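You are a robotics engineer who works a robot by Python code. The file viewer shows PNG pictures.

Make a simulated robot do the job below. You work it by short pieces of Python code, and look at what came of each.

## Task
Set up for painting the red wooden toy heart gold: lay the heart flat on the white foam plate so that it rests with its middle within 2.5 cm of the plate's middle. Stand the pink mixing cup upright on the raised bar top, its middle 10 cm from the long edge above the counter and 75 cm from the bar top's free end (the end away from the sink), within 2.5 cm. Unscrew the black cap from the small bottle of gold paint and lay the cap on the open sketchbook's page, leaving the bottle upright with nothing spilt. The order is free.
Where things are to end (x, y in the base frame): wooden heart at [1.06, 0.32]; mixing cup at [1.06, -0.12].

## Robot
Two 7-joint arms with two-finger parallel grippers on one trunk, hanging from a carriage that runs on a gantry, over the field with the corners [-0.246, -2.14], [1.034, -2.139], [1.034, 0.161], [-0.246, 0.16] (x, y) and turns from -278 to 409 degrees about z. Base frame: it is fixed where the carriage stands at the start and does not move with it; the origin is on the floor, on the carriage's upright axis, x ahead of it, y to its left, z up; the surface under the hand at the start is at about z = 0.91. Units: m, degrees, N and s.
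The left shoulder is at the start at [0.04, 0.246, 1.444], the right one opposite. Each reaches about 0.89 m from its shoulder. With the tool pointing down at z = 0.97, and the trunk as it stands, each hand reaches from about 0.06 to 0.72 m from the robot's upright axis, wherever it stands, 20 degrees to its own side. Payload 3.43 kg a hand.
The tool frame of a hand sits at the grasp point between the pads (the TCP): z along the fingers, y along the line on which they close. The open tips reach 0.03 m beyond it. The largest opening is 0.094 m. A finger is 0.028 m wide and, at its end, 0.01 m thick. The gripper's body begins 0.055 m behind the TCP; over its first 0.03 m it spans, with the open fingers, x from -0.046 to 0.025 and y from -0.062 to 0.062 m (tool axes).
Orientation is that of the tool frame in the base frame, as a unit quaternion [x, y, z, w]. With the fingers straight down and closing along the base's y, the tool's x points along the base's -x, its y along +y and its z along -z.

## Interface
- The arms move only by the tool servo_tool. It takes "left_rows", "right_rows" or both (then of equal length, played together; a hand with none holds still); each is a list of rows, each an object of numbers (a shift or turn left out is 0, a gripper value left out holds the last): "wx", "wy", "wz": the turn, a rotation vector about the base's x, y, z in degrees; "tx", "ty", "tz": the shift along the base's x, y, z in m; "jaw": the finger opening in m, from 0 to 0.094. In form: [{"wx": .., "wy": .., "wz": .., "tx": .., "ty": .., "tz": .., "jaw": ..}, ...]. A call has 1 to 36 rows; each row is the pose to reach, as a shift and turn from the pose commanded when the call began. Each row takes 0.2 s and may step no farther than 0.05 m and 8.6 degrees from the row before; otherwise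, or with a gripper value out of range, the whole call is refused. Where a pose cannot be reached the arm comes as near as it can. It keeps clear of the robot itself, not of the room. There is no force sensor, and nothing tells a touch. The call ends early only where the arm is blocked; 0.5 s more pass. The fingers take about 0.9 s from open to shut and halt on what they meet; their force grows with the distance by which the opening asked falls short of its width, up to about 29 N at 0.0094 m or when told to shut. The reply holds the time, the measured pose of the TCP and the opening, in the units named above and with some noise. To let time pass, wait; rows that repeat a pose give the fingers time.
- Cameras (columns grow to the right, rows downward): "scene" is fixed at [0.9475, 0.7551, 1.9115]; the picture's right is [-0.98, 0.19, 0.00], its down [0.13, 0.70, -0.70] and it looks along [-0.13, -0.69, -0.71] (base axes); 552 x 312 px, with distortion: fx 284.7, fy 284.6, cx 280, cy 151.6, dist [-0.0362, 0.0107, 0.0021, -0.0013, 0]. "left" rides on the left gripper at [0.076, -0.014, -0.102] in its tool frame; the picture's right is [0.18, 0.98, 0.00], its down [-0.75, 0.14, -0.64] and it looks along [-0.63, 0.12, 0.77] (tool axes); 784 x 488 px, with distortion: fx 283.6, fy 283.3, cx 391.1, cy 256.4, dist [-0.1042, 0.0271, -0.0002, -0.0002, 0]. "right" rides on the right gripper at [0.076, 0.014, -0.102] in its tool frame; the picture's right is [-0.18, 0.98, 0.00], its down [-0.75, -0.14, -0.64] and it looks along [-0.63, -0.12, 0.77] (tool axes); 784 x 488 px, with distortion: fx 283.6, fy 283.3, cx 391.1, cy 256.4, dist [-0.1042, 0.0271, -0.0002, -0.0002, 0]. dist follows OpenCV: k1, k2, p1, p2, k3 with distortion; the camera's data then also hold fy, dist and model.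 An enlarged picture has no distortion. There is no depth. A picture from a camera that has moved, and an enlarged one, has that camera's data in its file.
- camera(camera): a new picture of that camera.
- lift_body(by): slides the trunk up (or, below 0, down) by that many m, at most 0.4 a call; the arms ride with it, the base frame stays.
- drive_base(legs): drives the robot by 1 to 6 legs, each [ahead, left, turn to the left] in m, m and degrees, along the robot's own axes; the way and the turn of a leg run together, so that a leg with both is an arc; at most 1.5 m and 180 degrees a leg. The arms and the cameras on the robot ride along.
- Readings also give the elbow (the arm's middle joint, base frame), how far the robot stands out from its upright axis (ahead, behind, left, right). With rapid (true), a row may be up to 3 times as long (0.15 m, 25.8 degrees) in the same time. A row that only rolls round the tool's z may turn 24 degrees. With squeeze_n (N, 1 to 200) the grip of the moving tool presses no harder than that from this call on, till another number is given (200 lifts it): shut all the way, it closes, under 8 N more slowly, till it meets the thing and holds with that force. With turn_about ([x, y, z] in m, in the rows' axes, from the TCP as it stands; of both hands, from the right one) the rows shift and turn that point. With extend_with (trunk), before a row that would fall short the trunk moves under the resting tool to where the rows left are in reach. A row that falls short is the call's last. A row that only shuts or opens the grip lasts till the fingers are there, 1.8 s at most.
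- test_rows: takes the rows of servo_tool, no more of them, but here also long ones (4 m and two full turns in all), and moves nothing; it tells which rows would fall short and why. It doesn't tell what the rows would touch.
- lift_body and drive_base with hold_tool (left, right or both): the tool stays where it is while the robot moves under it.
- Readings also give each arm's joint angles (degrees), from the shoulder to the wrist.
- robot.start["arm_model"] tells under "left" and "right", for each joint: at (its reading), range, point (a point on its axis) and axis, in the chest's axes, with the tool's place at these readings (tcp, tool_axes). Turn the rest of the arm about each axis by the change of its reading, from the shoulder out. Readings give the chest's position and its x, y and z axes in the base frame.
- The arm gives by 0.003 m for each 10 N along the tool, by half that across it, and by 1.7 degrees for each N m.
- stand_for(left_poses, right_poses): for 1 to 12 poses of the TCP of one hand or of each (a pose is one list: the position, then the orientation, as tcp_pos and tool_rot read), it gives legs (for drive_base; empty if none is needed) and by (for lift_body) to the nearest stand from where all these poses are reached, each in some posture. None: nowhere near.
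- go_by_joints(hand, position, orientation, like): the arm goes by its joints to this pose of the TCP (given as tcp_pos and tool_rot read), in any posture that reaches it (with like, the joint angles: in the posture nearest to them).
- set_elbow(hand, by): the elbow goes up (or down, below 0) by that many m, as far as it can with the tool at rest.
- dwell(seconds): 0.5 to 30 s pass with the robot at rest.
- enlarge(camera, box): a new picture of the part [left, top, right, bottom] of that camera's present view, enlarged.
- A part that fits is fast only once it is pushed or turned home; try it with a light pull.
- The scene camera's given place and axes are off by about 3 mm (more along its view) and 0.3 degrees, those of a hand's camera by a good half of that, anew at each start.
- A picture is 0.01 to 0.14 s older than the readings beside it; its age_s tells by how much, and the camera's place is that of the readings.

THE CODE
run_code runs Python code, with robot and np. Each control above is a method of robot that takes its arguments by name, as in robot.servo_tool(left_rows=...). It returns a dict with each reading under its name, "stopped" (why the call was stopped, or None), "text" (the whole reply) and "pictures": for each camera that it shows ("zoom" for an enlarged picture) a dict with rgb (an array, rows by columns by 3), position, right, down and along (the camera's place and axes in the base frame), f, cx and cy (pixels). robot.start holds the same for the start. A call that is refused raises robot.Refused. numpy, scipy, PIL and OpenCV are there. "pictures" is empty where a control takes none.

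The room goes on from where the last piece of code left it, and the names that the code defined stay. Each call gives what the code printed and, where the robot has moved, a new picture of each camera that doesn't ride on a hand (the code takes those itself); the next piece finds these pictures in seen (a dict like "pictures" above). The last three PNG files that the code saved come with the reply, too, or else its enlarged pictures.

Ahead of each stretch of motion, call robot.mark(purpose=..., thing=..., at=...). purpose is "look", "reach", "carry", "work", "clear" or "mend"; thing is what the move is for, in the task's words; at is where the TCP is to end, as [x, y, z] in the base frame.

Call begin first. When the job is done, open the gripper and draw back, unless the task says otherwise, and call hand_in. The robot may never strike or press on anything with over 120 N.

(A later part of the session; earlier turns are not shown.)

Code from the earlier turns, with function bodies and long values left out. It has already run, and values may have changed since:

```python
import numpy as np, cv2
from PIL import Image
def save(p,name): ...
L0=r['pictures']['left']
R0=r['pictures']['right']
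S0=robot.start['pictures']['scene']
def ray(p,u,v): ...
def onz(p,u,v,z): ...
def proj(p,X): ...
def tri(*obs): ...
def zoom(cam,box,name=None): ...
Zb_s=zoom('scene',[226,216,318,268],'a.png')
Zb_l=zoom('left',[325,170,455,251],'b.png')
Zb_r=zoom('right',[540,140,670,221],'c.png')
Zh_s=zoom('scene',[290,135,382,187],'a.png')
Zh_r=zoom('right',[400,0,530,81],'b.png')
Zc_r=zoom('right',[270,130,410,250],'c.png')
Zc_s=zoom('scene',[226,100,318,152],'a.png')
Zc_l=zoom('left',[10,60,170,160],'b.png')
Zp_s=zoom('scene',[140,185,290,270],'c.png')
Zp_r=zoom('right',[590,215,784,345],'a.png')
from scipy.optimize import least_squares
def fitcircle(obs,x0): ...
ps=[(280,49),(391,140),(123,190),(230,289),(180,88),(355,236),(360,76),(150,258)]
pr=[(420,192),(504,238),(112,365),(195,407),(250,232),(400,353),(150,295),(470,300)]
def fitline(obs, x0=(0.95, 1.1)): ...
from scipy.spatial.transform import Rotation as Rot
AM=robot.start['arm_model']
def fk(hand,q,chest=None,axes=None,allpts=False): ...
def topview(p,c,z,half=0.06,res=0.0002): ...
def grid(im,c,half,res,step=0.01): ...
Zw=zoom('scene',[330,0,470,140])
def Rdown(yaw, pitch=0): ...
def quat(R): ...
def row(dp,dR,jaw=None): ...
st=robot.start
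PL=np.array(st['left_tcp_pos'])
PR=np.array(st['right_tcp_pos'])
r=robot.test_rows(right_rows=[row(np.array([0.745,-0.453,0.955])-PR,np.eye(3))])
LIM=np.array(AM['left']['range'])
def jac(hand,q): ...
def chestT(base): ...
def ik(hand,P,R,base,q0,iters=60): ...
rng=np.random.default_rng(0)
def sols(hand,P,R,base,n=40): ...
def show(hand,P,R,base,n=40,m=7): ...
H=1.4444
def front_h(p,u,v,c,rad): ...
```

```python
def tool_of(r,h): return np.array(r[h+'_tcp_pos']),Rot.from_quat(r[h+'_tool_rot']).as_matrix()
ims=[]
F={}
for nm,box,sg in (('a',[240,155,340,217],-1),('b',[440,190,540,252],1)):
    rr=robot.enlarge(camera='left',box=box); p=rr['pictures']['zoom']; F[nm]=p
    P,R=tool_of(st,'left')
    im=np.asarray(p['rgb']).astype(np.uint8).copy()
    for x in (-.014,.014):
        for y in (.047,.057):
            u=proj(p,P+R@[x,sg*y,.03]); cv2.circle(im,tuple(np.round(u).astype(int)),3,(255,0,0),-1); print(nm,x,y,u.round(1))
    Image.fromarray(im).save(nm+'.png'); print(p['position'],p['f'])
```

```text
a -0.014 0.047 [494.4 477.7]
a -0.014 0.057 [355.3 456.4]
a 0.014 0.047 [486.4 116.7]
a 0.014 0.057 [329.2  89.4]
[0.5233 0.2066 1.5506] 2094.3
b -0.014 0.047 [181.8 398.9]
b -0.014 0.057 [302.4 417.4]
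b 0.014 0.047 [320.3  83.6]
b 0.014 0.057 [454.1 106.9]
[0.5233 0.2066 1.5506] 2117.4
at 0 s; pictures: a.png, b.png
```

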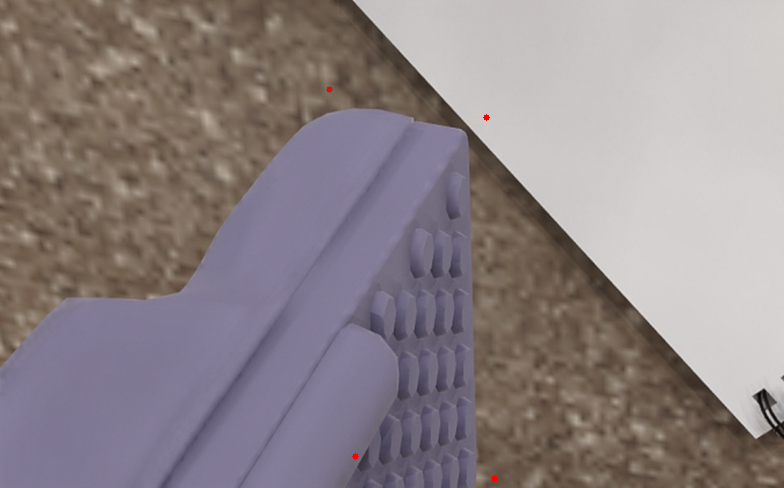

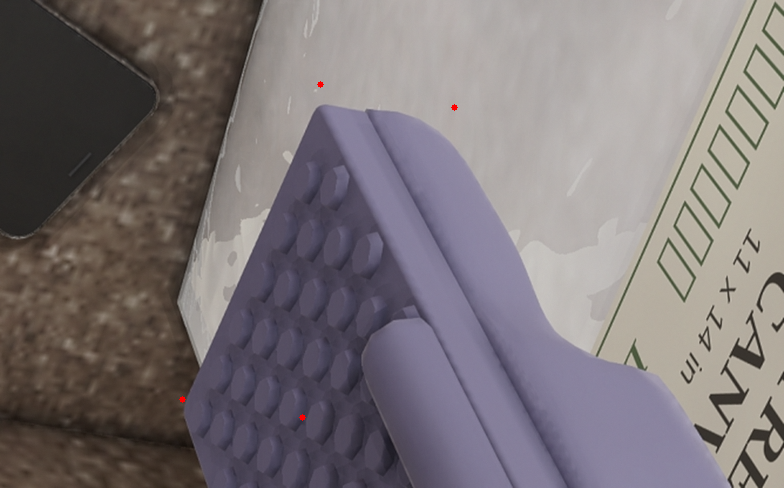

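```python
from scipy.interpolate import PchipInterpolator
from scipy.spatial.transform import Slerp
CMD={'left':[PL.copy(),Rdown(0),0.094],'right':[PR.copy(),fk('right',st['right_joint angles'])[1],0.094]}
last=st
def Rypr(v): return Rdown(v[0],v[1])
def dense(hand,wps,blend=0.04):
    # wps: list of (P,R,jaw); corners rounded by smoothing along arc length
    W=[tuple(CMD[hand])]+[(np.array(p,float),R,j) for p,R,j in wps]
    Ps=[];Qs=[];Js=[]
    for (p0,R0_,j0),(p1,R1,j1) in zip(W[:-1],W[1:]):
        w=Rot.from_matrix(R1@R0_.T).as_rotvec(); L=max(np.linalg.norm(p1-p0),np.degrees(np.linalg.norm(w))*0.05/8.6,1e-3)
        n=max(int(L/0.001),2)
        for s in np.arange(n)/n:
            Ps.append(p0+(p1-p0)*s); Qs.append((Rot.from_rotvec(w*s)*Rot.from_matrix(R0_)).as_quat()); Js.append(j0+(j1-j0)*s)
    Ps.append(W[-1][0]);Qs.append(Rot.from_matrix(W[-1][1]).as_quat());Js.append(W[-1][2])
    Qs=np.array(Qs)
    for i in range(1,len(Qs)):
        if Qs[i]@Qs[i-1]<0: Qs[i]*=-1
    X=np.hstack([np.array(Ps),Qs,np.array(Js)[:,None]]); k=int(blend/0.001)
    if len(W)>2 and k>0:
        C=np.vstack([np.zeros(8),np.cumsum(X,0)]); Y=X.copy(); n=len(X)
        for i in range(n):
            h=min(k,i,n-1-i); Y[i]=(C[i+h+1]-C[i-h])/(2*h+1)
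        X=Y
    return X
def ease(n,a=0.3):
    t=np.linspace(0,1,1001); v=np.minimum(1,np.minimum(t,1-t)/a); v=v*v*(3-2*v)*0.9+0.1*v; s=np.cumsum(v); s=(s-s[0])/(s[-1]-s[0])
    return np.interp(np.arange(1,n+1)/n,t,s)
def sample(X,n,a=0.3):
    idx=ease(n,a)*(len(X)-1); Y=np.array([np.interp(idx,np.arange(len(X)),X[:,k]) for k in range(8)]).T
    return [(y[:3],Rot.from_quat(y[3:7]).as_matrix(),float(y[7])) for y in Y]
def nrows(X,v,a=0.3): return int(np.ceil(len(X)*0.001/v/(1-a)))
def torows(hand,seq):
    p0,R0_,j0=CMD[hand]
    return [row(p-p0,R@R0_.T,min(0.094,max(0,round(j,4)))) for p,R,j in seq]
def brief(r):
    print('t',r.get('time_s'),'stopped',r['stopped'],'base',r.get('robot x, y, heading'),'chest',r.get('chest position'))
    for h in ('left','right'):
        if h+'_tcp_pos' in r:
            P,R=tool_of(r,h)
            print(h,P,'err',(P-CMD[h][0]).round(4),Rot.from_matrix(R@CMD[h][1].T).as_rotvec(degrees=True).round(1),'open',r[h+'_opening'],'q',r[h+'_joint angles'],'elbow',r[h+'_elbow'])
def play(left=None,right=None,test=False,**kw):
    global last
    args={}
    if left is not None: args['left_rows']=torows('left',left)
    if right is not None: args['right_rows']=torows('right',right)
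    t=robot.test_rows(**args)
    if test or 'every row is in reach' not in t['text']:
        print('TEST',len(left or right),t['text']); return None
    r=robot.servo_tool(**args,**kw); last=r
    if left is not None: CMD['left']=list(left[-1])
    if right is not None: CMD['right']=list(right[-1])
    brief(r)
    if r['stopped']: print(r['text'])
    return r
def plan(hand,wps,v=0.045,blend=0.04,n=None,a=0.3):
    X=dense(hand,wps,blend); return sample(X,n or max(nrows(X,v,a),2),a)
def pic(cam,name=None):
    p=robot.camera(camera=cam)['pictures'][cam]
    if name: save(p,name)
    return p
seq=plan('left',[([0.473,-0.087,1.02],Rdown(-90),0.078)])
robot.mark(purpose='reach',thing='red wooden heart',at=[0.473,-0.087,0.938])
r=play(left=seq)
L1=pic('left','a.png')
u=proj(L1,[0.473,-0.092,0.911]); print(u)
Zh1=zoom('left',[u[0]-90,u[1]-56,u[0]+90,u[1]+56],'b.png')
Zs1=zoom('scene',[290,90,420,190],'c.png')
```

```text
t 4.1 stopped None base [0.0024, -0.0005, 0.0] chest [-0.0001, 0.0004, 1.4445]
left [ 0.4722 -0.0875  1.0198] err [-0.0008 -0.0005 -0.0002] [ 0.  0. -0.] open 0.078 q [87.9, -12.7, -121.3, 64.9, -60.8, 10.6, 81.0] elbow [0.3652, 0.1447, 1.4186]
right [ 0.5715 -0.2145  1.4864] err [ 0.      0.     -0.0001] [ 0.   0.1 -0.1] open 0.0939 q [141.3, 6.0, -146.7, 61.0, -83.6, 65.5, 121.2] elbow [0.2732, -0.2633, 1.6926]
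[390.61595545 162.08284477]
at 4 s; pictures: scene, a.png, b.png, c.png
```

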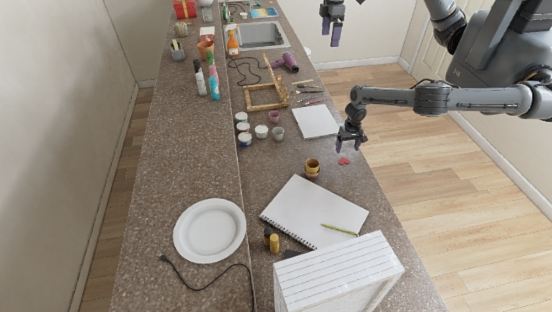

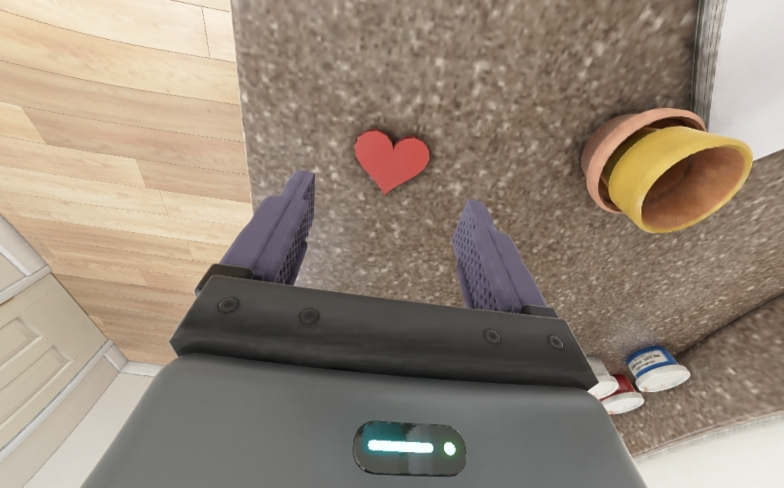

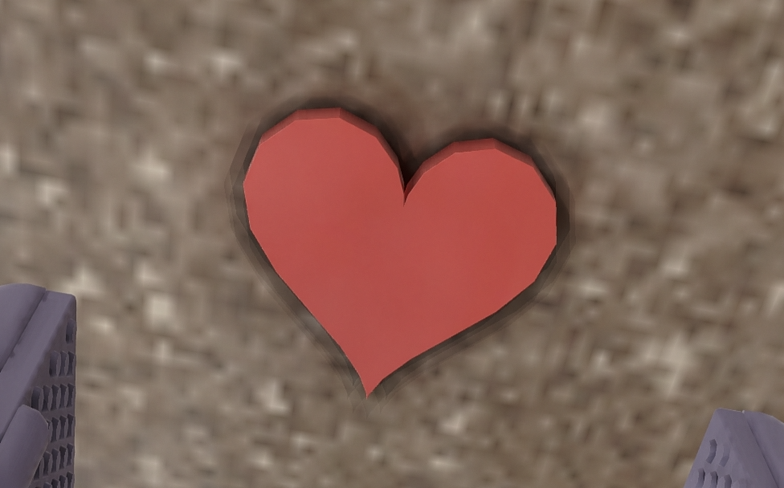

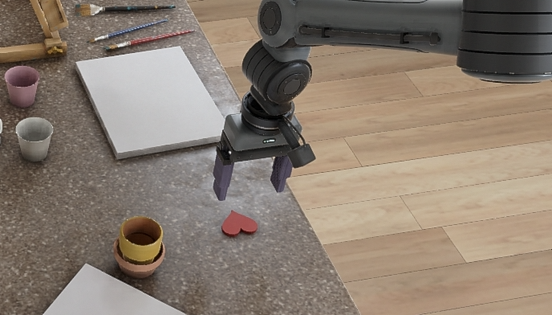

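```python
def gray(im):
    g=cv2.cvtColor(im,cv2.COLOR_RGB2GRAY).astype(np.float32); return cv2.GaussianBlur(g,(0,0),2.0)-cv2.GaussianBlur(g,(0,0),10)
def match(pa,pb,c,z,half=0.02,srch=0.012,res=0.0005):
    A=gray(topview(pa,c,z,half,res)); B=gray(topview(pb,c,z,half+srch,res))
    m=cv2.matchTemplate(B,A,cv2.TM_CCOEFF_NORMED); _,mx,_,(j,i)=cv2.minMaxLoc(m)
    if not(0<i<m.shape[0]-1 and 0<j<m.shape[1]-1): return None
    di=(m[i-1,j]-m[i+1,j])/(2*(m[i-1,j]-2*m[i,j]+m[i+1,j])); dj=(m[i,j-1]-m[i,j+1])/(2*(m[i,j-1]-2*m[i,j]+m[i,j+1]))
    k=(m.shape[0]-1)/2
    return mx,np.array([-(i+di-k)*res,-(j+dj-k)*res])
def inview(p,X,mg=15):
    u=proj(p,X); return mg<u[0]<p['rgb'].shape[1]-mg and mg<u[1]<p['rgb'].shape[0]-mg
Zr_big=zoom('right',[330,0,560,143])
MT={}
for nm,pb in (('R0',R0),('Zr',Zr_big),('L0',L0),('Zhs',Zh_s)):
    M=[]
    for x in np.arange(0.39,0.62,0.02):
        for y in np.arange(-0.22,0.02,0.02):
            if not(inview(pb,[x,y,.908]) and inview(L1,[x,y,.908],30)): continue
            if np.hypot(x-.473,y+.092)<.055: continue
            m=match(L1,pb,[x,y],0.908)
            if m and m[0]>0.7: M.append([x,y,*m[1],m[0]])
    M=np.array(M); MT[nm]=M
    if len(M)<4: print(nm,len(M)); continue
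    # fit z of plane + shift + yaw
    def res(q):
        out=[]
        for x,y,dx,dy,_ in M:
            a=onz(L1,*proj(L1,[x,y,.908]),q[0]); b=onz(pb,*proj(pb,[x+dx,y+dy,.908]),q[0])
            out+=list((a-b)[:2]-q[1:3]-q[3]*np.array([-(y+.1),x-.5]))
        return np.array(out)*1000
    s=least_squares(res,[.908,0,0,0],loss='soft_l1',f_scale=.3); print(nm,len(M),s.x.round(4),np.median(np.abs(s.fun)).round(2))
print('tip',tri((Zh1,366,398),(Zh_r,203,69),(Zh_s,308,130)))
print('notch',tri((Zh1,405,206),(Zh_r,315,40),(Zh_s,324,167)))
for z in (.910,.912,.914):
    a,b=onz(Zh1,366,398,z),onz(Zh1,405,206,z); l,r_=onz(Zh1,243,186,z),onz(Zh1,556,244,z)
    print(z,a.round(4),b.round(4),l.round(4),r_.round(4),np.linalg.norm(l-r_).round(4))
o,d=ray(Zh1,322,108); t=onz(Zh1,322,119,.912); print('thick',.912-(o+d*(t[1]-o[1])/d[1])[2])
c=[0.473,-0.095]
Image.fromarray(grid(topview(Zh1,c,0.912,.05),c,.05,.0002)).save('a.png')
```

```text
R0 50 [ 0.9103  0.0008  0.0027 -0.0024] 0.04
Zr 43 [ 0.9102  0.0004  0.0021 -0.0025] 0.04
L0 23 [ 0.9095 -0.0034 -0.0002 -0.0004] 0.04
Zhs 50 [ 0.9087 -0.0031  0.0009 -0.0039] 0.06
tip (array([ 0.47311706, -0.12116503,  0.9125305 ]), [0.0004, 0.0012, 0.0015])
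notch (array([ 0.47328491, -0.0822997 ,  0.91083953]), [0.0011, 0.0018, 0.0016])
0.91 [ 0.4729 -0.1226  0.91  ] [ 0.4733 -0.0837  0.91  ] [ 0.4444 -0.0856  0.91  ] [ 0.5018 -0.0854  0.91  ] 0.0574
0.912 [ 0.4727 -0.1216  0.912 ] [ 0.4732 -0.0831  0.912 ] [ 0.4445 -0.0849  0.912 ] [ 0.5014 -0.0847  0.912 ] 0.0569
0.914 [ 0.4726 -0.1205  0.914 ] [ 0.473  -0.0824  0.914 ] [ 0.4447 -0.0842  0.914 ] [ 0.501 -0.084  0.914] 0.0563
thick 0.006250551457961051
at 4 s; pictures: a.png
```

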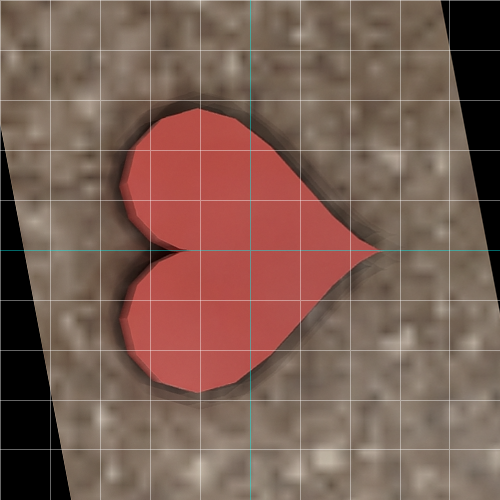

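```python
seq=plan('left',[([0.4733,-0.0855,0.9405],Rdown(-90),0.070)],v=0.022)
r=play(left=seq)
p,R,j=CMD['left']
r=play(left=[(p,R,0.0)],squeeze_n=15)
L2=pic('left','a.png')
Zs2=zoom('scene',[300,125,392,177],'b.png')
Zh2=zoom('left',[290,140,490,265],'c.png')
```

```text
t 5.7 stopped None base [0.0024, -0.0005, 0.0] chest [0.0005, -0.0012, 1.4453]
left [ 0.4733 -0.0844  0.941 ] err [0.     0.0011 0.0005] [-0.1 -0.1 -0. ] open 0.0703 q [75.5, -15.6, -122.3, 50.5, -59.1, 6.0, 71.9] elbow [0.3463, 0.1282, 1.3511]
right [ 0.5716 -0.2143  1.4864] err [ 0.0001  0.0002 -0.0001] [ 0.   0.  -0.1] open 0.0939 q [141.3, 6.1, -146.5, 61.1, -83.5, 65.3, 121.3] elbow [0.2718, -0.2653, 1.693]
t 7.0 stopped None base [0.0024, -0.0005, 0.0] chest [0.0005, -0.0012, 1.4453]
left [ 0.4732 -0.0844  0.9409] err [-0.0001  0.0011  0.0004] [-0.1 -0.1 -0. ] open 0.055 q [75.5, -15.6, -122.3, 50.5, -59.1, 6.0, 71.9] elbow [0.3463, 0.1282, 1.3511]
right [ 0.5716 -0.2145  1.4864] err [ 0.0001  0.     -0.0001] [ 0.   0.  -0.1] open 0.0939 q [141.3, 6.1, -146.5, 61.1, -83.6, 65.3, 121.3] elbow [0.2718, -0.2653, 1.693]
at 7 s; pictures: scene, a.png, b.png, c.png
```

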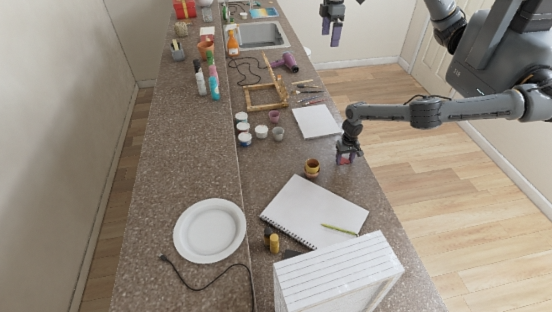

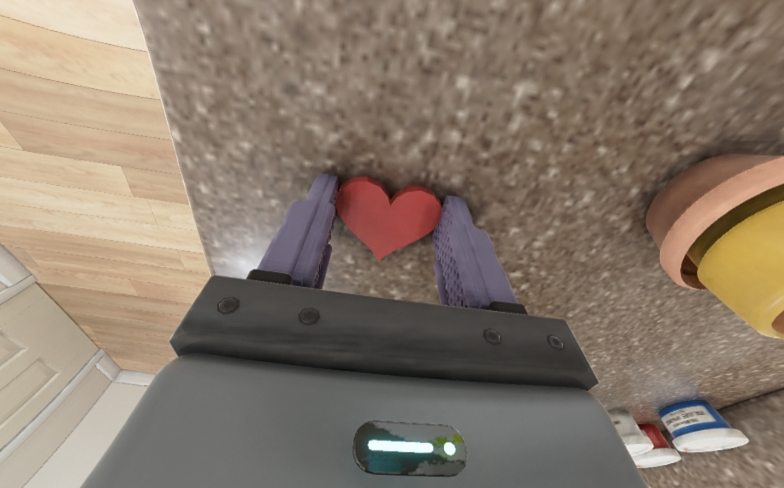

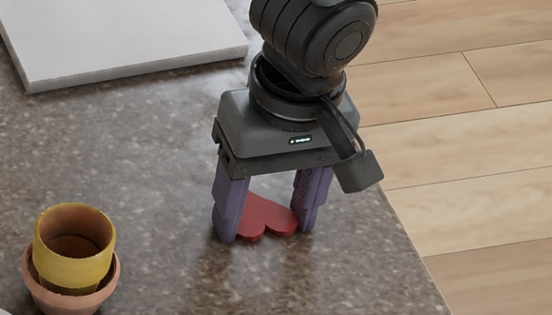

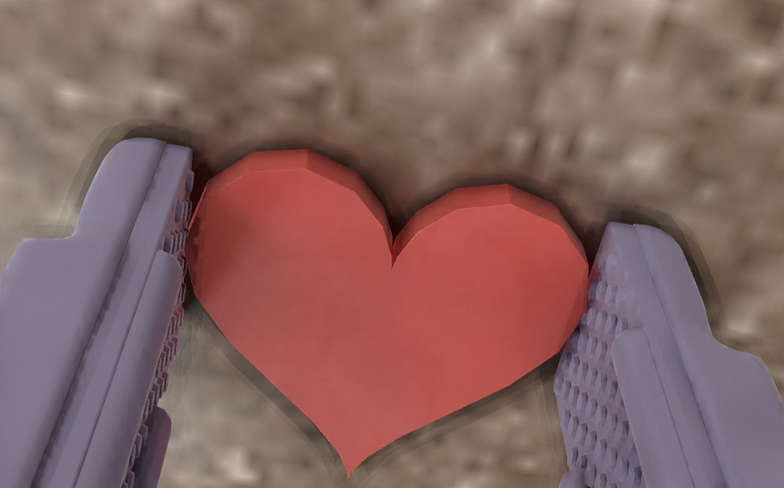

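```python
def ikn(hand,P,R,base,q0,qref=None,iters=40):
    # IK with null-space pull away from joint limits
    c,A=chestT(base); Pt=A.T@(np.array(P)-c); Rt=A.T@R; q=np.array(q0,float)
    mid=LIM.mean(1); half=(LIM[:,1]-LIM[:,0])/2
    for k in range(iters):
        p,r_,J,pts=jac(hand,q)
        e=np.r_[Pt-p,0.3*Rot.from_matrix(Rt@r_.T).as_rotvec()]; J=J.copy(); J[3:]*=0.3
        Jp=J.T@np.linalg.inv(J@J.T+1e-4*np.eye(6)); dq=np.degrees(Jp@e)
        if k<iters-8:
            g=(q[2]-(qref if qref is not None else -120))*np.eye(7)[2]*0.3
            g=g+np.maximum(0,q-(LIM[:,1]-12))*1.0-np.maximum(0,(LIM[:,0]+12)-q)*1.0
            n=np.linalg.svd(J)[2][-1]; dq-=n*(n@g)
        dq*=min(1,15/max(np.abs(dq).max(),1e-9)); q=np.clip(q+dq,LIM[:,0],LIM[:,1])
    return q,np.linalg.norm(e),[A@x+c for x in pts]
def margin(q): return np.minimum(q-LIM[:,0],LIM[:,1]-q)[:6].min()
qL=[85,20,-120,70,-60,5,80]; qR=[85,20,-120,70,-60,5,110]; qS=[48,-3,-123,68,37,-33,68]
KEY=[('left',[1.06,0.32,1.215],Rdown(-60),qL),('left',[0.8935,0.2546,1.014],Rdown(-60),qL),('left',[0.76,0.10,1.08],Rdown(-60),qL),('left',[0.68,0.15,0.955],Rdown(-60),qL),
     ('right',[0.745,-0.452,0.96],Rdown(0),qR),('right',[1.06,-0.12,1.235],Rdown(30),qR),('right',[0.76,0.10,1.02],Rdown(75,70),qS),('right',[0.878,0.214,0.958],Rdown(55,70),qS)]
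for base in [(0.48,-0.08,0,H),(0.48,-0.08,15,H),(0.46,-0.02,15,H),(0.5,-0.05,25,H),(0.45,-0.05,10,H),(0.5,-0.12,20,H)]:
    print(base)
    for h,P,R,q0 in KEY:
        q,e,pts=ikn(h,P,R,base,q0); print('  ',h[0],P,q.round(0),'e',round(e,4),'m',round(margin(q)),'elb',pts[3].round(2),'w5',pts[4].round(2))
```

```text
(0.48, -0.08, 0, 1.4444)
   l [1.06, 0.32, 1.215] [ 113.   41. -127.   72.  -75.   23.   58.] e 0.0 m 9 elb [0.78 0.37 1.53] w5 [1.05 0.29 1.48]
   l [0.8935, 0.2546, 1.014] [  89.   57. -120.  106.  -60.   -9.   77.] e 0.0 m 24 elb [0.73 0.44 1.42] w5 [0.9  0.26 1.28]
   l [0.76, 0.1, 1.08] [  95.   40. -119.  137.  -69.  -17.  124.] e 0.0 m 7 elb [0.8  0.36 1.45] w5 [0.78 0.1  1.34]
   l [0.68, 0.15, 0.955] [  66.   53. -120.  131.  -57.  -42.   99.] e 0.0 m 13 elb [0.72 0.42 1.34] w5 [0.73 0.17 1.2 ]
   r [0.745, -0.452, 0.96] [  74.   76. -120.  121.  -50.  -25.  127.] e 0.0 m 23 elb [ 0.62 -0.65  1.4 ] w5 [ 0.76 -0.48  1.22]
   r [1.06, -0.12, 1.235] [ 111.    2. -120.   67.  -71.   31.  124.] e 0.0 m 13 elb [ 0.84 -0.31  1.55] w5 [ 1.02 -0.1   1.49]
   r [0.76, 0.1, 1.02] [  52.   16. -121.  103.   25.  -20.   49.] e 0.0 m 26 elb [ 0.77 -0.39  1.23] w5 [ 0.71 -0.15  1.09]
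   r [0.878, 0.214, 0.958] [  46.  -11. -120.   60.   28.  -24.   68.] e 0.0 m 12 elb [ 0.75 -0.23  1.21] w5 [ 0.76 -0.01  1.04]
(0.48, -0.08, 15, 1.4444)
   l [1.06, 0.32, 1.215] [ 104.   11. -129.   43.  -75.   36.   47.] e 0.0 m 9 elb [0.77 0.29 1.51] w5 [1.05 0.28 1.47]
   l [0.8935, 0.2546, 1.014] [  89.   34. -120.   92.  -60.   -2.   73.] e 0.0 m 24 elb [0.7  0.4  1.43] w5 [0.9  0.26 1.28]
   l [0.76, 0.1, 1.08] [  98.   23. -120.  127.  -64.   -9.  115.] e 0.0 m 17 elb [0.74 0.35 1.47] w5 [0.77 0.1  1.35]
   l [0.68, 0.15, 0.955] [  72.   37. -120.  123.  -61.  -34.   96.] e 0.0 m 21 elb [0.67 0.41 1.34] w5 [0.72 0.17 1.21]
   r [0.745, -0.452, 0.96] [  62.   95. -120.  127.  -37.  -28.  121.] e 0.0 m 17 elb [ 0.66 -0.64  1.43] w5 [ 0.76 -0.48  1.22]
   r [1.06, -0.12, 1.235] [ 115.   26. -120.   88.  -72.   23.  134.] e 0.0 m 12 elb [ 0.9  -0.35  1.56] w5 [ 1.03 -0.11  1.5 ]
   r [0.76, 0.1, 1.02] [  49.   26. -120.  109.   37.  -25.   43.] e 0.0 m 27 elb [ 0.83 -0.37  1.22] w5 [ 0.72 -0.15  1.09]
   r [0.878, 0.214, 0.958] [  49.    1. -120.   71.   37.  -35.   68.] e 0.0 m 24 elb [ 0.82 -0.23  1.21] w5 [ 0.77 -0.01  1.03]
(0.46, -0.02, 15, 1.4444)
   l [1.06, 0.32, 1.215] [ 103.    2. -131.   37.  -75.   40.   51.] e 0.0 m 9 elb [0.76 0.3  1.5 ] w5 [1.04 0.27 1.47]
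   l [0.8935, 0.2546, 1.014] [  89.   24. -120.   89.  -60.   -0.   80.] e 0.0 m 24 elb [0.71 0.42 1.42] w5 [0.89 0.25 1.28]
   l [0.76, 0.1, 1.08] [  99.   11. -119.  120.  -62.   -5.  121.] e 0.0 m 22 elb [0.75 0.35 1.48] w5 [0.77 0.1  1.35]
   l [0.68, 0.15, 0.955] [  73.   24. -120.  119.  -64.  -31.  107.] e 0.0 m 20 elb [0.7  0.41 1.34] w5 [0.72 0.16 1.21]
   r [0.745, -0.452, 0.96] [  66.  101. -120.  119.  -38.  -19.  113.] e 0.0 m 25 elb [ 0.61 -0.58  1.44] w5 [ 0.76 -0.48  1.22]
   r [1.06, -0.12, 1.235] [ 116.   33. -123.   88.  -73.   22.  127.] e 0.0 m 11 elb [ 0.87 -0.33  1.56] w5 [ 1.03 -0.11  1.5 ]
   r [0.76, 0.1, 1.02] [  49.   37. -120.  114.   35.  -18.   41.] e 0.0 m 27 elb [ 0.81 -0.37  1.24] w5 [ 0.71 -0.15  1.09]
   r [0.878, 0.214, 0.958] [  50.   11. -120.   79.   40.  -32.   64.] e 0.0 m 27 elb [ 0.81 -0.22  1.22] w5 [ 0.77 -0.01  1.03]
(0.5, -0.05, 25, 1.4444)
   l [1.06, 0.32, 1.215] [ 102.   -9. -136.   30.  -74.   47.   46.] e 0.0 m 10 elb [0.76 0.26 1.49] w5 [1.04 0.27 1.46]
   l [0.8935, 0.2546, 1.014] [  89.   18. -120.   88.  -60.    0.   75.] e 0.0 m 24 elb [0.7  0.4  1.42] w5 [0.89 0.25 1.28]
   l [0.76, 0.1, 1.08] [  99.    7. -119.  122.  -61.   -6.  116.] e 0.0 m 22 elb [0.73 0.35 1.49] w5 [0.77 0.1  1.35]
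   l [0.68, 0.15, 0.955] [  73.   23. -120.  120.  -64.  -32.   98.] e 0.0 m 20 elb [0.66 0.42 1.33] w5 [0.72 0.17 1.21]
   r [0.745, -0.452, 0.96] [  44.  107. -122.  127.  -14.  -24.  112.] e 0.0 m 17 elb [ 0.72 -0.58  1.49] w5 [ 0.76 -0.48  1.22]
   r [1.06, -0.12, 1.235] [ 123.   47. -125.  107.  -74.   18.  140.] e 0.0 m 10 elb [ 0.94 -0.37  1.56] w5 [ 1.04 -0.12  1.5 ]
   r [0.76, 0.1, 1.02] [  40.   36. -120.  117.   50.  -24.   31.] e 0.0 m 27 elb [ 0.87 -0.34  1.21] w5 [ 0.71 -0.15  1.08]
   r [0.878, 0.214, 0.958] [  46.   13. -120.   83.   51.  -40.   58.] e 0.0 m 27 elb [ 0.87 -0.2   1.2 ] w5 [ 0.77 -0.01  1.02]
(0.45, -0.05, 10, 1.4444)
   l [1.06, 0.32, 1.215] [ 104.   12. -129.   42.  -75.   36.   50.] e 0.0 m 9 elb [0.76 0.3  1.51] w5 [1.04 0.28 1.47]
   l [0.8935, 0.2546, 1.014] [  89.   34. -120.   92.  -60.   -1.   77.] e 0.0 m 24 elb [0.71 0.42 1.43] w5 [0.89 0.26 1.28]
   l [0.76, 0.1, 1.08] [  98.   22. -120.  124.  -63.   -8.  118.] e 0.0 m 20 elb [0.75 0.35 1.48] w5 [0.77 0.1  1.35]
   l [0.68, 0.15, 0.955] [  73.   34. -120.  122.  -61.  -32.  103.] e 0.0 m 22 elb [0.69 0.41 1.34] w5 [0.72 0.16 1.21]
   r [0.745, -0.452, 0.96] [  71.   90. -120.  119.  -45.  -22.  120.] e 0.0 m 25 elb [ 0.61 -0.62  1.42] w5 [ 0.76 -0.48  1.22]
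   r [1.06, -0.12, 1.235] [ 113.   20. -122.   76.  -73.   27.  124.] e 0.0 m 11 elb [ 0.85 -0.32  1.56] w5 [ 1.03 -0.1   1.49]
   r [0.76, 0.1, 1.02] [  53.   28. -120.  108.   30.  -19.   48.] e 0.0 m 27 elb [ 0.79 -0.38  1.24] w5 [ 0.71 -0.15  1.09]
   r [0.878, 0.214, 0.958] [  51.    2. -120.   70.   33.  -29.   70.] e 0.0 m 25 elb [ 0.78 -0.23  1.22] w5 [ 0.77 -0.01  1.03]
(0.5, -0.12, 20, 1.4444)
   l [1.06, 0.32, 1.215] [ 102.    4. -135.   32.  -75.   43.   39.] e 0.0 m 9 elb [0.77 0.24 1.49] w5 [1.05 0.27 1.46]
   l [0.8935, 0.2546, 1.014] [  89.   33. -120.   90.  -60.   -0.   67.] e 0.0 m 24 elb [0.68 0.38 1.43] w5 [0.89 0.25 1.28]
   l [0.76, 0.1, 1.08] [  98.   26. -120.  128.  -65.  -10.  107.] e 0.0 m 16 elb [0.71 0.35 1.47] w5 [0.77 0.1  1.35]
   l [0.68, 0.15, 0.955] [  72.   42. -120.  123.  -60.  -33.   86.] e 0.0 m 21 elb [0.62 0.41 1.35] w5 [0.72 0.17 1.21]
   r [0.745, -0.452, 0.96] [  53.   96. -120.  132.  -29.  -35.  124.] e 0.0 m 12 elb [ 0.72 -0.66  1.44] w5 [ 0.77 -0.49  1.21]
   r [1.06, -0.12, 1.235] [ 117.   29. -120.   95.  -72.   21.  143.] e 0.0 m 12 elb [ 0.94 -0.38  1.57] w5 [ 1.03 -0.12  1.5 ]
   r [0.76, 0.1, 1.02] [  47.   22. -120.  107.   43.  -30.   41.] e 0.0 m 27 elb [ 0.87 -0.36  1.21] w5 [ 0.72 -0.15  1.08]
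   r [0.878, 0.214, 0.958] [  48.   -1. -120.   68.   38.  -39.   69.] e 0.0 m 22 elb [ 0.84 -0.22  1.21] w5 [ 0.78 -0.01  1.03]
at 7 s; pictures: none, as the robot has not moved
```

```python
j=0.0
seq=plan('left',[([0.4733,-0.0855,1.02],Rdown(-90),j),([0.667,0.258,1.285],Rdown(-160),j)],v=0.045,blend=0.05)
robot.mark(purpose='carry',thing='red wooden heart',at=[1.06,0.32,1.215])
r=play(left=seq)
L3=pic('left','a.png')
Zh3=zoom('left',[290,140,490,265],'b.png')
```

```text
t 10.9 stopped None base [0.0024, -0.0005, 0.0] chest [0.0009, 0.0011, 1.4438]
left [0.6664 0.2582 1.2857] err [-0.0006  0.0002  0.0007] [-0.1 -0.2  0.3] open 0.055 q [115.3, 8.8, -145.3, 47.2, -67.5, 52.0, -33.2] elbow [0.3559, 0.2806, 1.5641]
right [ 0.5716 -0.2145  1.4865] err [0.0001 0.     0.    ] [ 0.   0.  -0.1] open 0.0939 q [141.3, 5.8, -146.9, 60.9, -83.6, 65.7, 121.0] elbow [0.269, -0.2645, 1.6935]
at 11 s; pictures: scene, a.png, b.png
```

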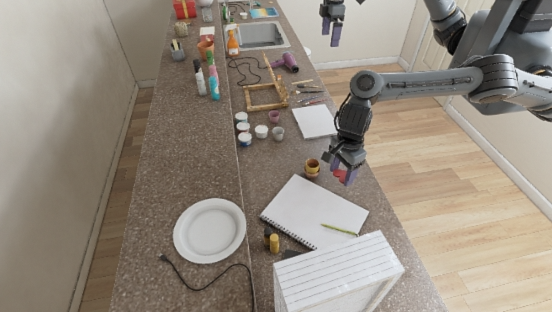

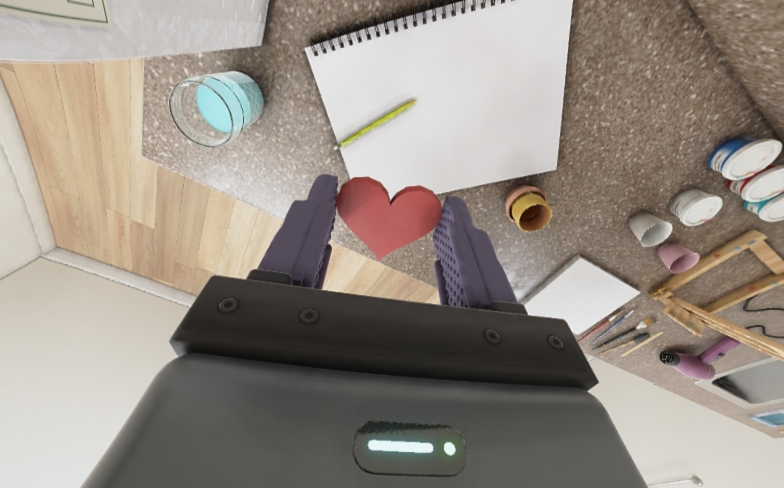

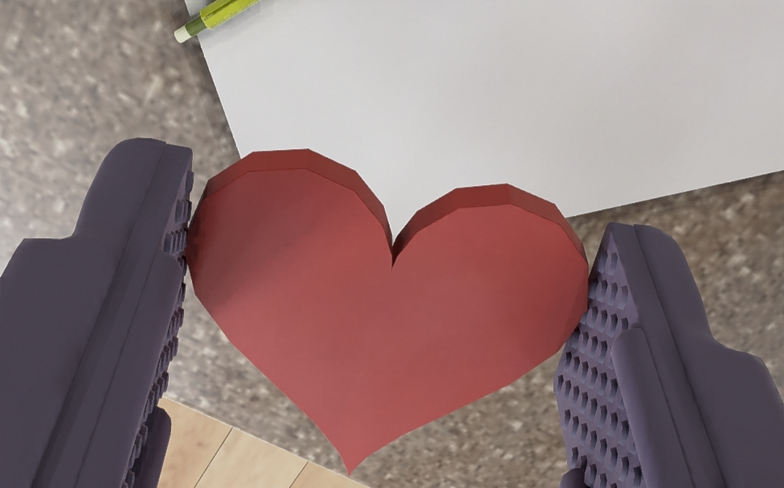

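```python
zs=[]
for xf in (0.05,0.10,0.15):
    o,d=ray(Zw,1400/3,772/3); X=o+d*(xf-o[0])/d[0]; print('trunk corner',X.round(3)); zs.append(X[2])
assert min(zs)>1.05
def resync(r):
    for h in ('left','right'):
        P,R=tool_of(r,h); CMD[h][0]=P; CMD[h][1]=R
r=robot.drive_base(legs=[[0.444,-0.085,10]]); last=r
resync(r); brief(r); print(r['text'])
L4=pic('left','a.png'); R4=pic('right','b.png')
Zp2=zoom('scene',[140,150,290,270],'c.png')
```

```text
trunk corner [0.05  0.097 1.277]
trunk corner [0.1   0.134 1.312]
trunk corner [0.15  0.17  1.348]
t 13.8 stopped None base [0.4499, -0.0484, 10.3] chest [0.4504, -0.0443, 1.4435]
left [1.0606 0.3278 1.2838] err [0. 0. 0.] [0. 0. 0.] open 0.055 q [115.0, 8.2, -146.3, 46.3, -67.5, 53.2, -33.8] elbow [0.7551, 0.2917, 1.563]
right [ 1.0526 -0.1548  1.486 ] err [0. 0. 0.] [0. 0. 0.] open 0.0939 q [141.3, 5.8, -146.9, 60.9, -83.6, 65.8, 121.0] elbow [0.7669, -0.2573, 1.6901]
time_s: 13.8
left_tcp_pos: [1.0606, 0.3278, 1.2838]
left_tool_rot: [0.966, 0.26, -0.002, 0.0]
left_opening: 0.055
left_joint angles: [115.0, 8.2, -146.3, 46.3, -67.5, 53.2, -33.8]
left_elbow: [0.7551, 0.2917, 1.563]
right_tcp_pos: [1.0526, -0.1548, 1.486]
right_tool_rot: [-0.088, 0.996, 0.001, 0.001]
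right_opening: 0.0939
right_joint angles: [141.3, 5.8, -146.9, 60.9, -83.6, 65.8, 121.0]
right_elbow: [0.7669, -0.2573, 1.6901]
trunk travel left (down, up): [-0.677, 0.104]
robot x, y, heading: [0.4499, -0.0484, 10.3]
stands out: [0.762, 0.094, 0.355, 0.341]
chest position: [0.4504, -0.0443, 1.4435]
chest axes: [[0.9842, 0.1771, -0.0001], [-0.1771, 0.9842, 0.0], [0.0001, 0.0, 1.0]]
at 14 s; pictures: scene, a.png, b.png, c.png
```

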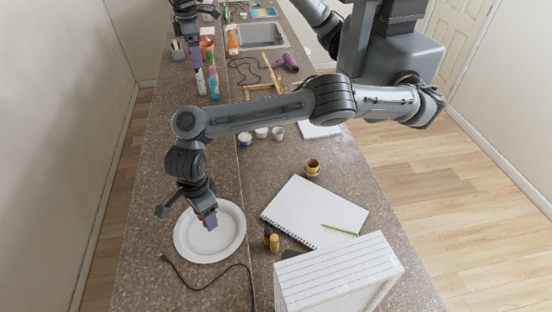

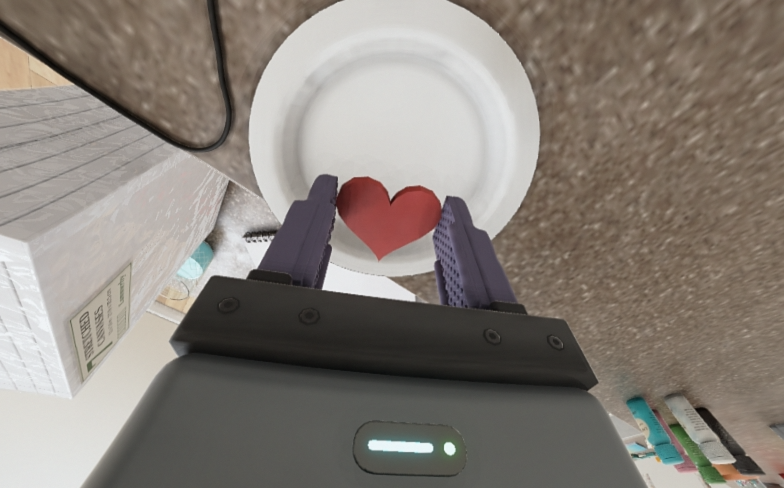

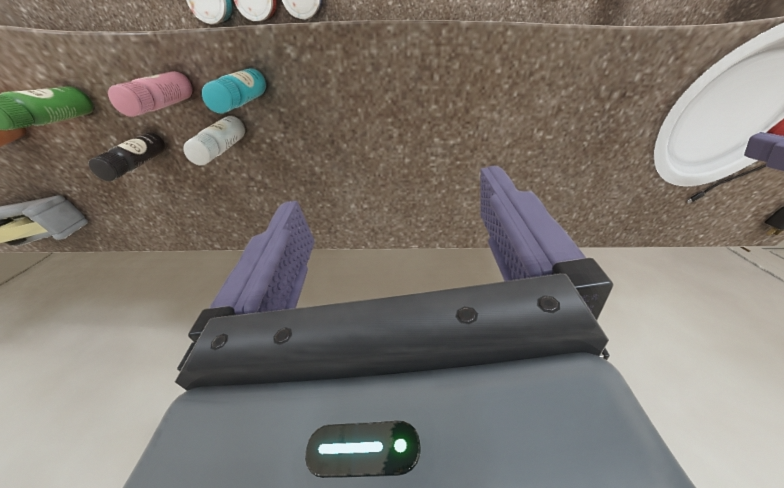

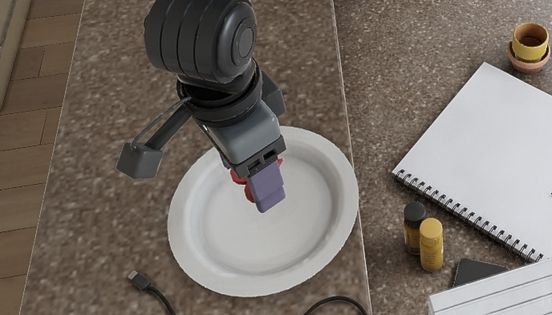

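```python
def planefit(pa,pb,xs,ys,z0,skip=None,thr=0.7):
    M=[]
    for x in xs:
        for y in ys:
            if not(inview(pb,[x,y,z0],25) and inview(pa,[x,y,z0],25)): continue
            if skip and skip(x,y): continue
            m=match(pa,pb,[x,y],z0)
            if m and m[0]>thr: M.append([x,y,*m[1],m[0]])
    M=np.array(M)
    if len(M)<4: print('few',len(M)); return
    mx,my=M[:,0].mean(),M[:,1].mean()
    ua=[proj(pa,[x,y,z0]) for x,y,*_ in M]; ub=[proj(pb,[x+dx,y+dy,z0]) for x,y,dx,dy,_ in M]
    T=np.array([tri((pa,*a),(pb,*b))[0] for a,b in zip(ua,ub)])
    def res(q):
        out=[]
        for (x,y,*_),a,b in zip(M,ua,ub):
            out+=list((onz(pa,*a,q[0])-onz(pb,*b,q[0]))[:2]-q[1:3]-q[3]*np.array([-(y-my),x-mx]))
        return np.array(out)*1000
    s=least_squares(res,[z0,0,0,0],loss='soft_l1',f_scale=.3)
    print(len(M),'fit',s.x.round(4),np.median(np.abs(s.fun)).round(2),'tri z',np.median(T[:,2]).round(4),T[:,2].std().round(4))
sk=lambda x,y: np.hypot(x-1.06,y-.32)<.135
planefit(L4,R4,np.arange(1.0,1.25,.02),np.arange(-.1,.25,.025),1.177,sk)
Zbs=zoom('scene',[140,130,250,215])
planefit(L4,Zp_s,np.arange(1.0,1.25,.02),np.arange(.1,.5,.02),1.177,sk)
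planefit(R4,S0,np.arange(1.0,1.25,.03),np.arange(-.3,.2,.03),1.177,sk,0.6)
# plate rim in L4
pl=[(249,135),(540,130),(270,60),(520,60),(268,208),(520,203),(395,276),(320,12),(468,10)]
print('plate',fitcircle([(L4,pl),(Zp_s,ps),(Zp_r,pr)],[1.06,.32,1.19,.1]))
print('edge from R4',[onz(R4,u,v,1.177).round(4) for u,v in [(100,32),(380,21),(680,22)]])
print('edge from L4',[onz(L4,u,v,1.177).round(4) for u,v in [(200,160),(250,191),(620,408)]])
Zpl=zoom('left',[230,0,560,290],'a.png')
Zpr=zoom('right',[620,10,784,210],'b.png')
```

```text
100 fit [ 1.1828  0.001   0.007  -0.004 ] 0.07 tri z 1.1793 0.0004
29 fit [ 1.1797 -0.0041  0.0011 -0.0055] 0.04 tri z 1.1772 0.0322
129 fit [ 1.1739 -0.0056  0.0108 -0.0021] 0.16 tri z 1.1809 0.0009
plate (array([1.0603, 0.323 , 1.1963, 0.1009]), np.float64(0.0037))
edge from R4 [array([ 0.9634, -0.5056,  1.177 ]), array([ 0.9632, -0.1665,  1.177 ]), array([0.9587, 0.1912, 1.177 ])]
edge from L4 [array([0.9628, 0.4429, 1.177 ]), array([0.9631, 0.3995, 1.177 ]), array([ 0.984 , -0.3654,  1.177 ])]
at 14 s; pictures: a.png, b.png
```

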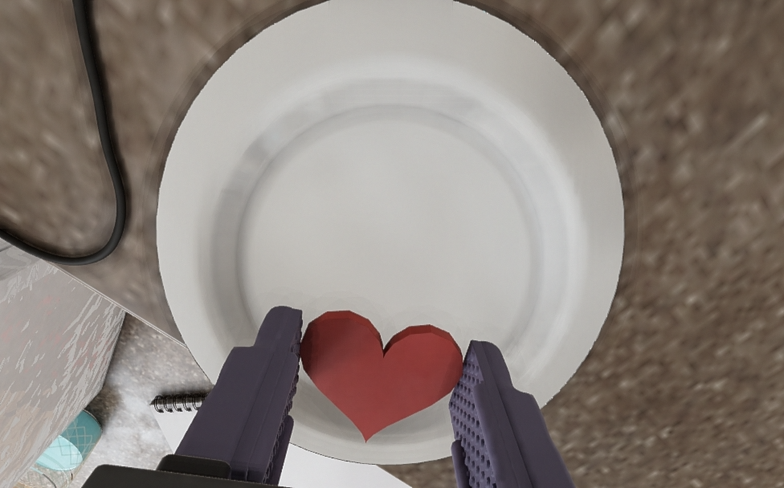

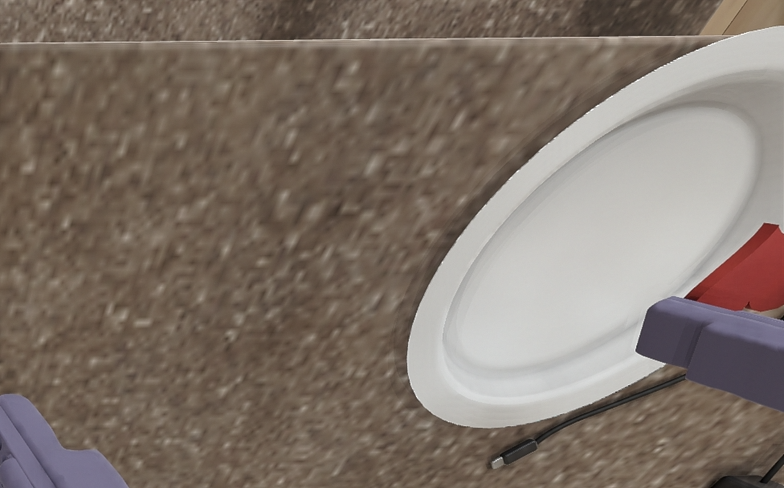

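```python
CMD['left'][2]=0.0
seq=plan('left',[([1.0675,0.3255,1.2148],Rdown(-149.8),0.0)],v=0.018)
r=play(left=seq)
L5=pic('left','a.png')
Zh5=zoom('left',[290,140,490,265],'b.png')
Zp5=zoom('scene',[160,190,260,262],'c.png')
```

```text
t 15.3 stopped None base [0.4502, -0.0484, 10.3] chest [0.4516, -0.0455, 1.4455]
left [1.0691 0.325  1.2155] err [ 0.0016 -0.0005  0.0007] [-0.1  0.2 -0.1] open 0.055 q [105.7, 8.9, -139.3, 41.5, -68.3, 44.8, -35.6] elbow [0.7697, 0.2934, 1.5139]
right [ 1.0531 -0.1547  1.486 ] err [0.0005 0.0001 0.    ] [ 0.  -0.1 -0. ] open 0.0939 q [141.2, 6.2, -146.3, 61.3, -83.5, 65.1, 121.5] elbow [0.7693, -0.2599, 1.691]
at 15 s; pictures: scene, a.png, b.png, c.png
```

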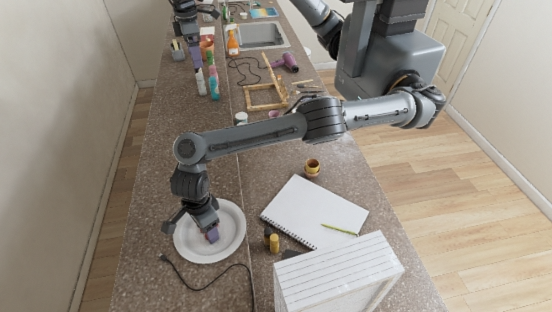

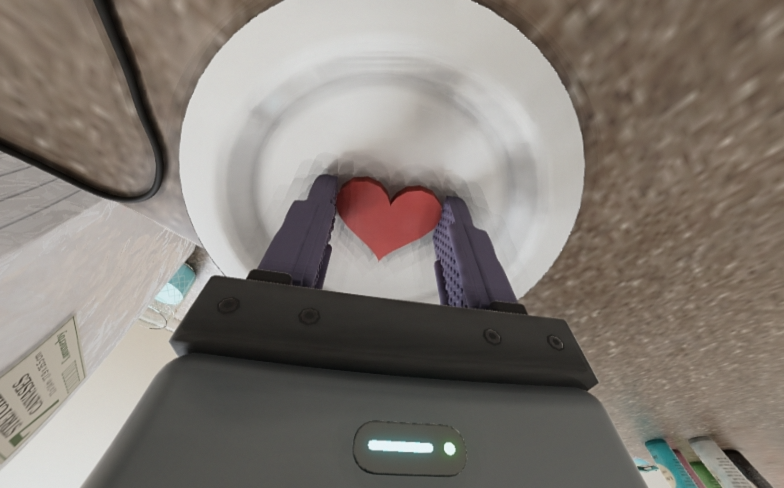

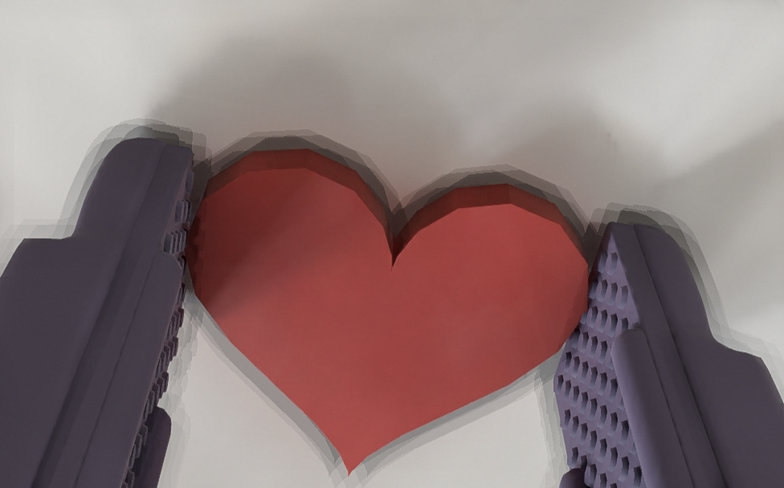

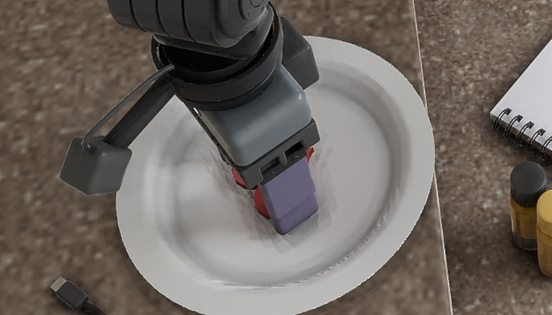

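```python
p,R,j=CMD['left']
CMD['left'][2]=0.068
seq=plan('left',[(p+[0,0,0.06],Rdown(-152),0.068),([0.97,0.29,1.285],Rdown(-185),0.068),([0.875,0.255,1.25],Rdown(-215),0.06),([0.875,0.2546,1.10],Rdown(-252),0.055),([0.882,0.2546,1.065],Rdown(-255),0.055)],v=0.045,blend=0.04)
CMD['left'][2]=0.0
print(len(seq)); play(left=seq,test=True)
for s in seq: print(s[0].round(3),round(np.degrees(np.arctan2(s[1][1,0],s[1][0,0]))))
robot.mark(purpose='clear',thing='red wooden heart',at=[float(p[0]),float(p[1]),1.275])
r=play(left=[(p,R,0.068)])
Zh6=zoom('left',[290,140,490,265],'a.png')
```

```text
22
TEST 22 every row is in reach
[1.068 0.326 1.216] 30
[1.067 0.325 1.222] 30
[1.068 0.325 1.237] 29
[1.065 0.325 1.257] 28
[1.056 0.321 1.273] 24
[1.037 0.315 1.278] 18
[1.015 0.306 1.28 ] 10
[0.993 0.298 1.283] 3
[0.97  0.29  1.282] -5
[0.946 0.281 1.276] -12
[0.923 0.273 1.268] -20
[0.899 0.264 1.259] -28
[0.88  0.257 1.245] -35
[0.875 0.255 1.219] -43
[0.875 0.255 1.188] -50
[0.875 0.255 1.158] -58
[0.875 0.255 1.13 ] -65
[0.876 0.255 1.106] -70
[0.878 0.255 1.086] -73
[0.881 0.255 1.072] -74
[0.882 0.255 1.066] -75
[0.882 0.255 1.065] -75
t 16.3 stopped None base [0.4502, -0.0484, 10.3] chest [0.4516, -0.0454, 1.4455]
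left [1.0692 0.3251 1.2158] err [ 0.0017 -0.0004  0.001 ] [ 0.1  0.1 -0.1] open 0.068 q [105.7, 8.9, -139.3, 41.5, -68.3, 44.8, -35.5] elbow [0.7697, 0.2934, 1.5139]
right [ 1.0531 -0.1548  1.4862] err [0.0005 0.     0.0002] [ 0.  -0.1 -0. ] open 0.0939 q [141.2, 6.2, -146.3, 61.3, -83.5, 65.1, 121.5] elbow [0.7693, -0.2599, 1.691]
at 16 s; pictures: scene, a.png
```

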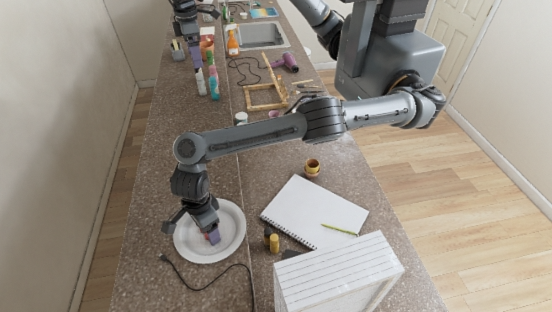

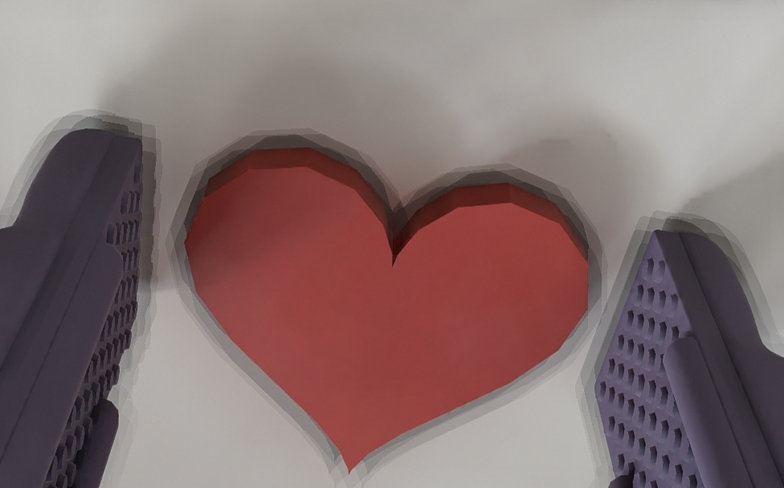

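```python
robot.mark(purpose='reach',thing='black cap of the gold paint bottle',at=[0.8935,0.2546,1.015])
r=play(left=seq)
L6=pic('left','a.png')
u=proj(L6,[0.888,0.265,1.0]); print(u)
Zb6=zoom('left',[u[0]-100,u[1]-72,u[0]+100,u[1]+53],'b.png')
Zp6=zoom('scene',[160,150,330,270],'c.png')
```

```text
t 21.0 stopped None base [0.4502, -0.0484, 10.3] chest [0.4516, -0.0454, 1.4455]
left [0.8835 0.2536 1.0666] err [ 0.0015 -0.001   0.0016] [-0.1  0.2  0.2] open 0.0559 q [100.4, 34.1, -126.7, 100.0, -58.4, 3.7, -110.9] elbow [0.7062, 0.4237, 1.4825]
right [ 1.0531 -0.1548  1.4861] err [0.0005 0.     0.0001] [0. 0. 0.] open 0.0939 q [141.2, 6.2, -146.3, 61.3, -83.6, 65.1, 121.4] elbow [0.7693, -0.2599, 1.691]
[378.19004346 187.61872165]
at 21 s; pictures: scene, a.png, b.png, c.png
```

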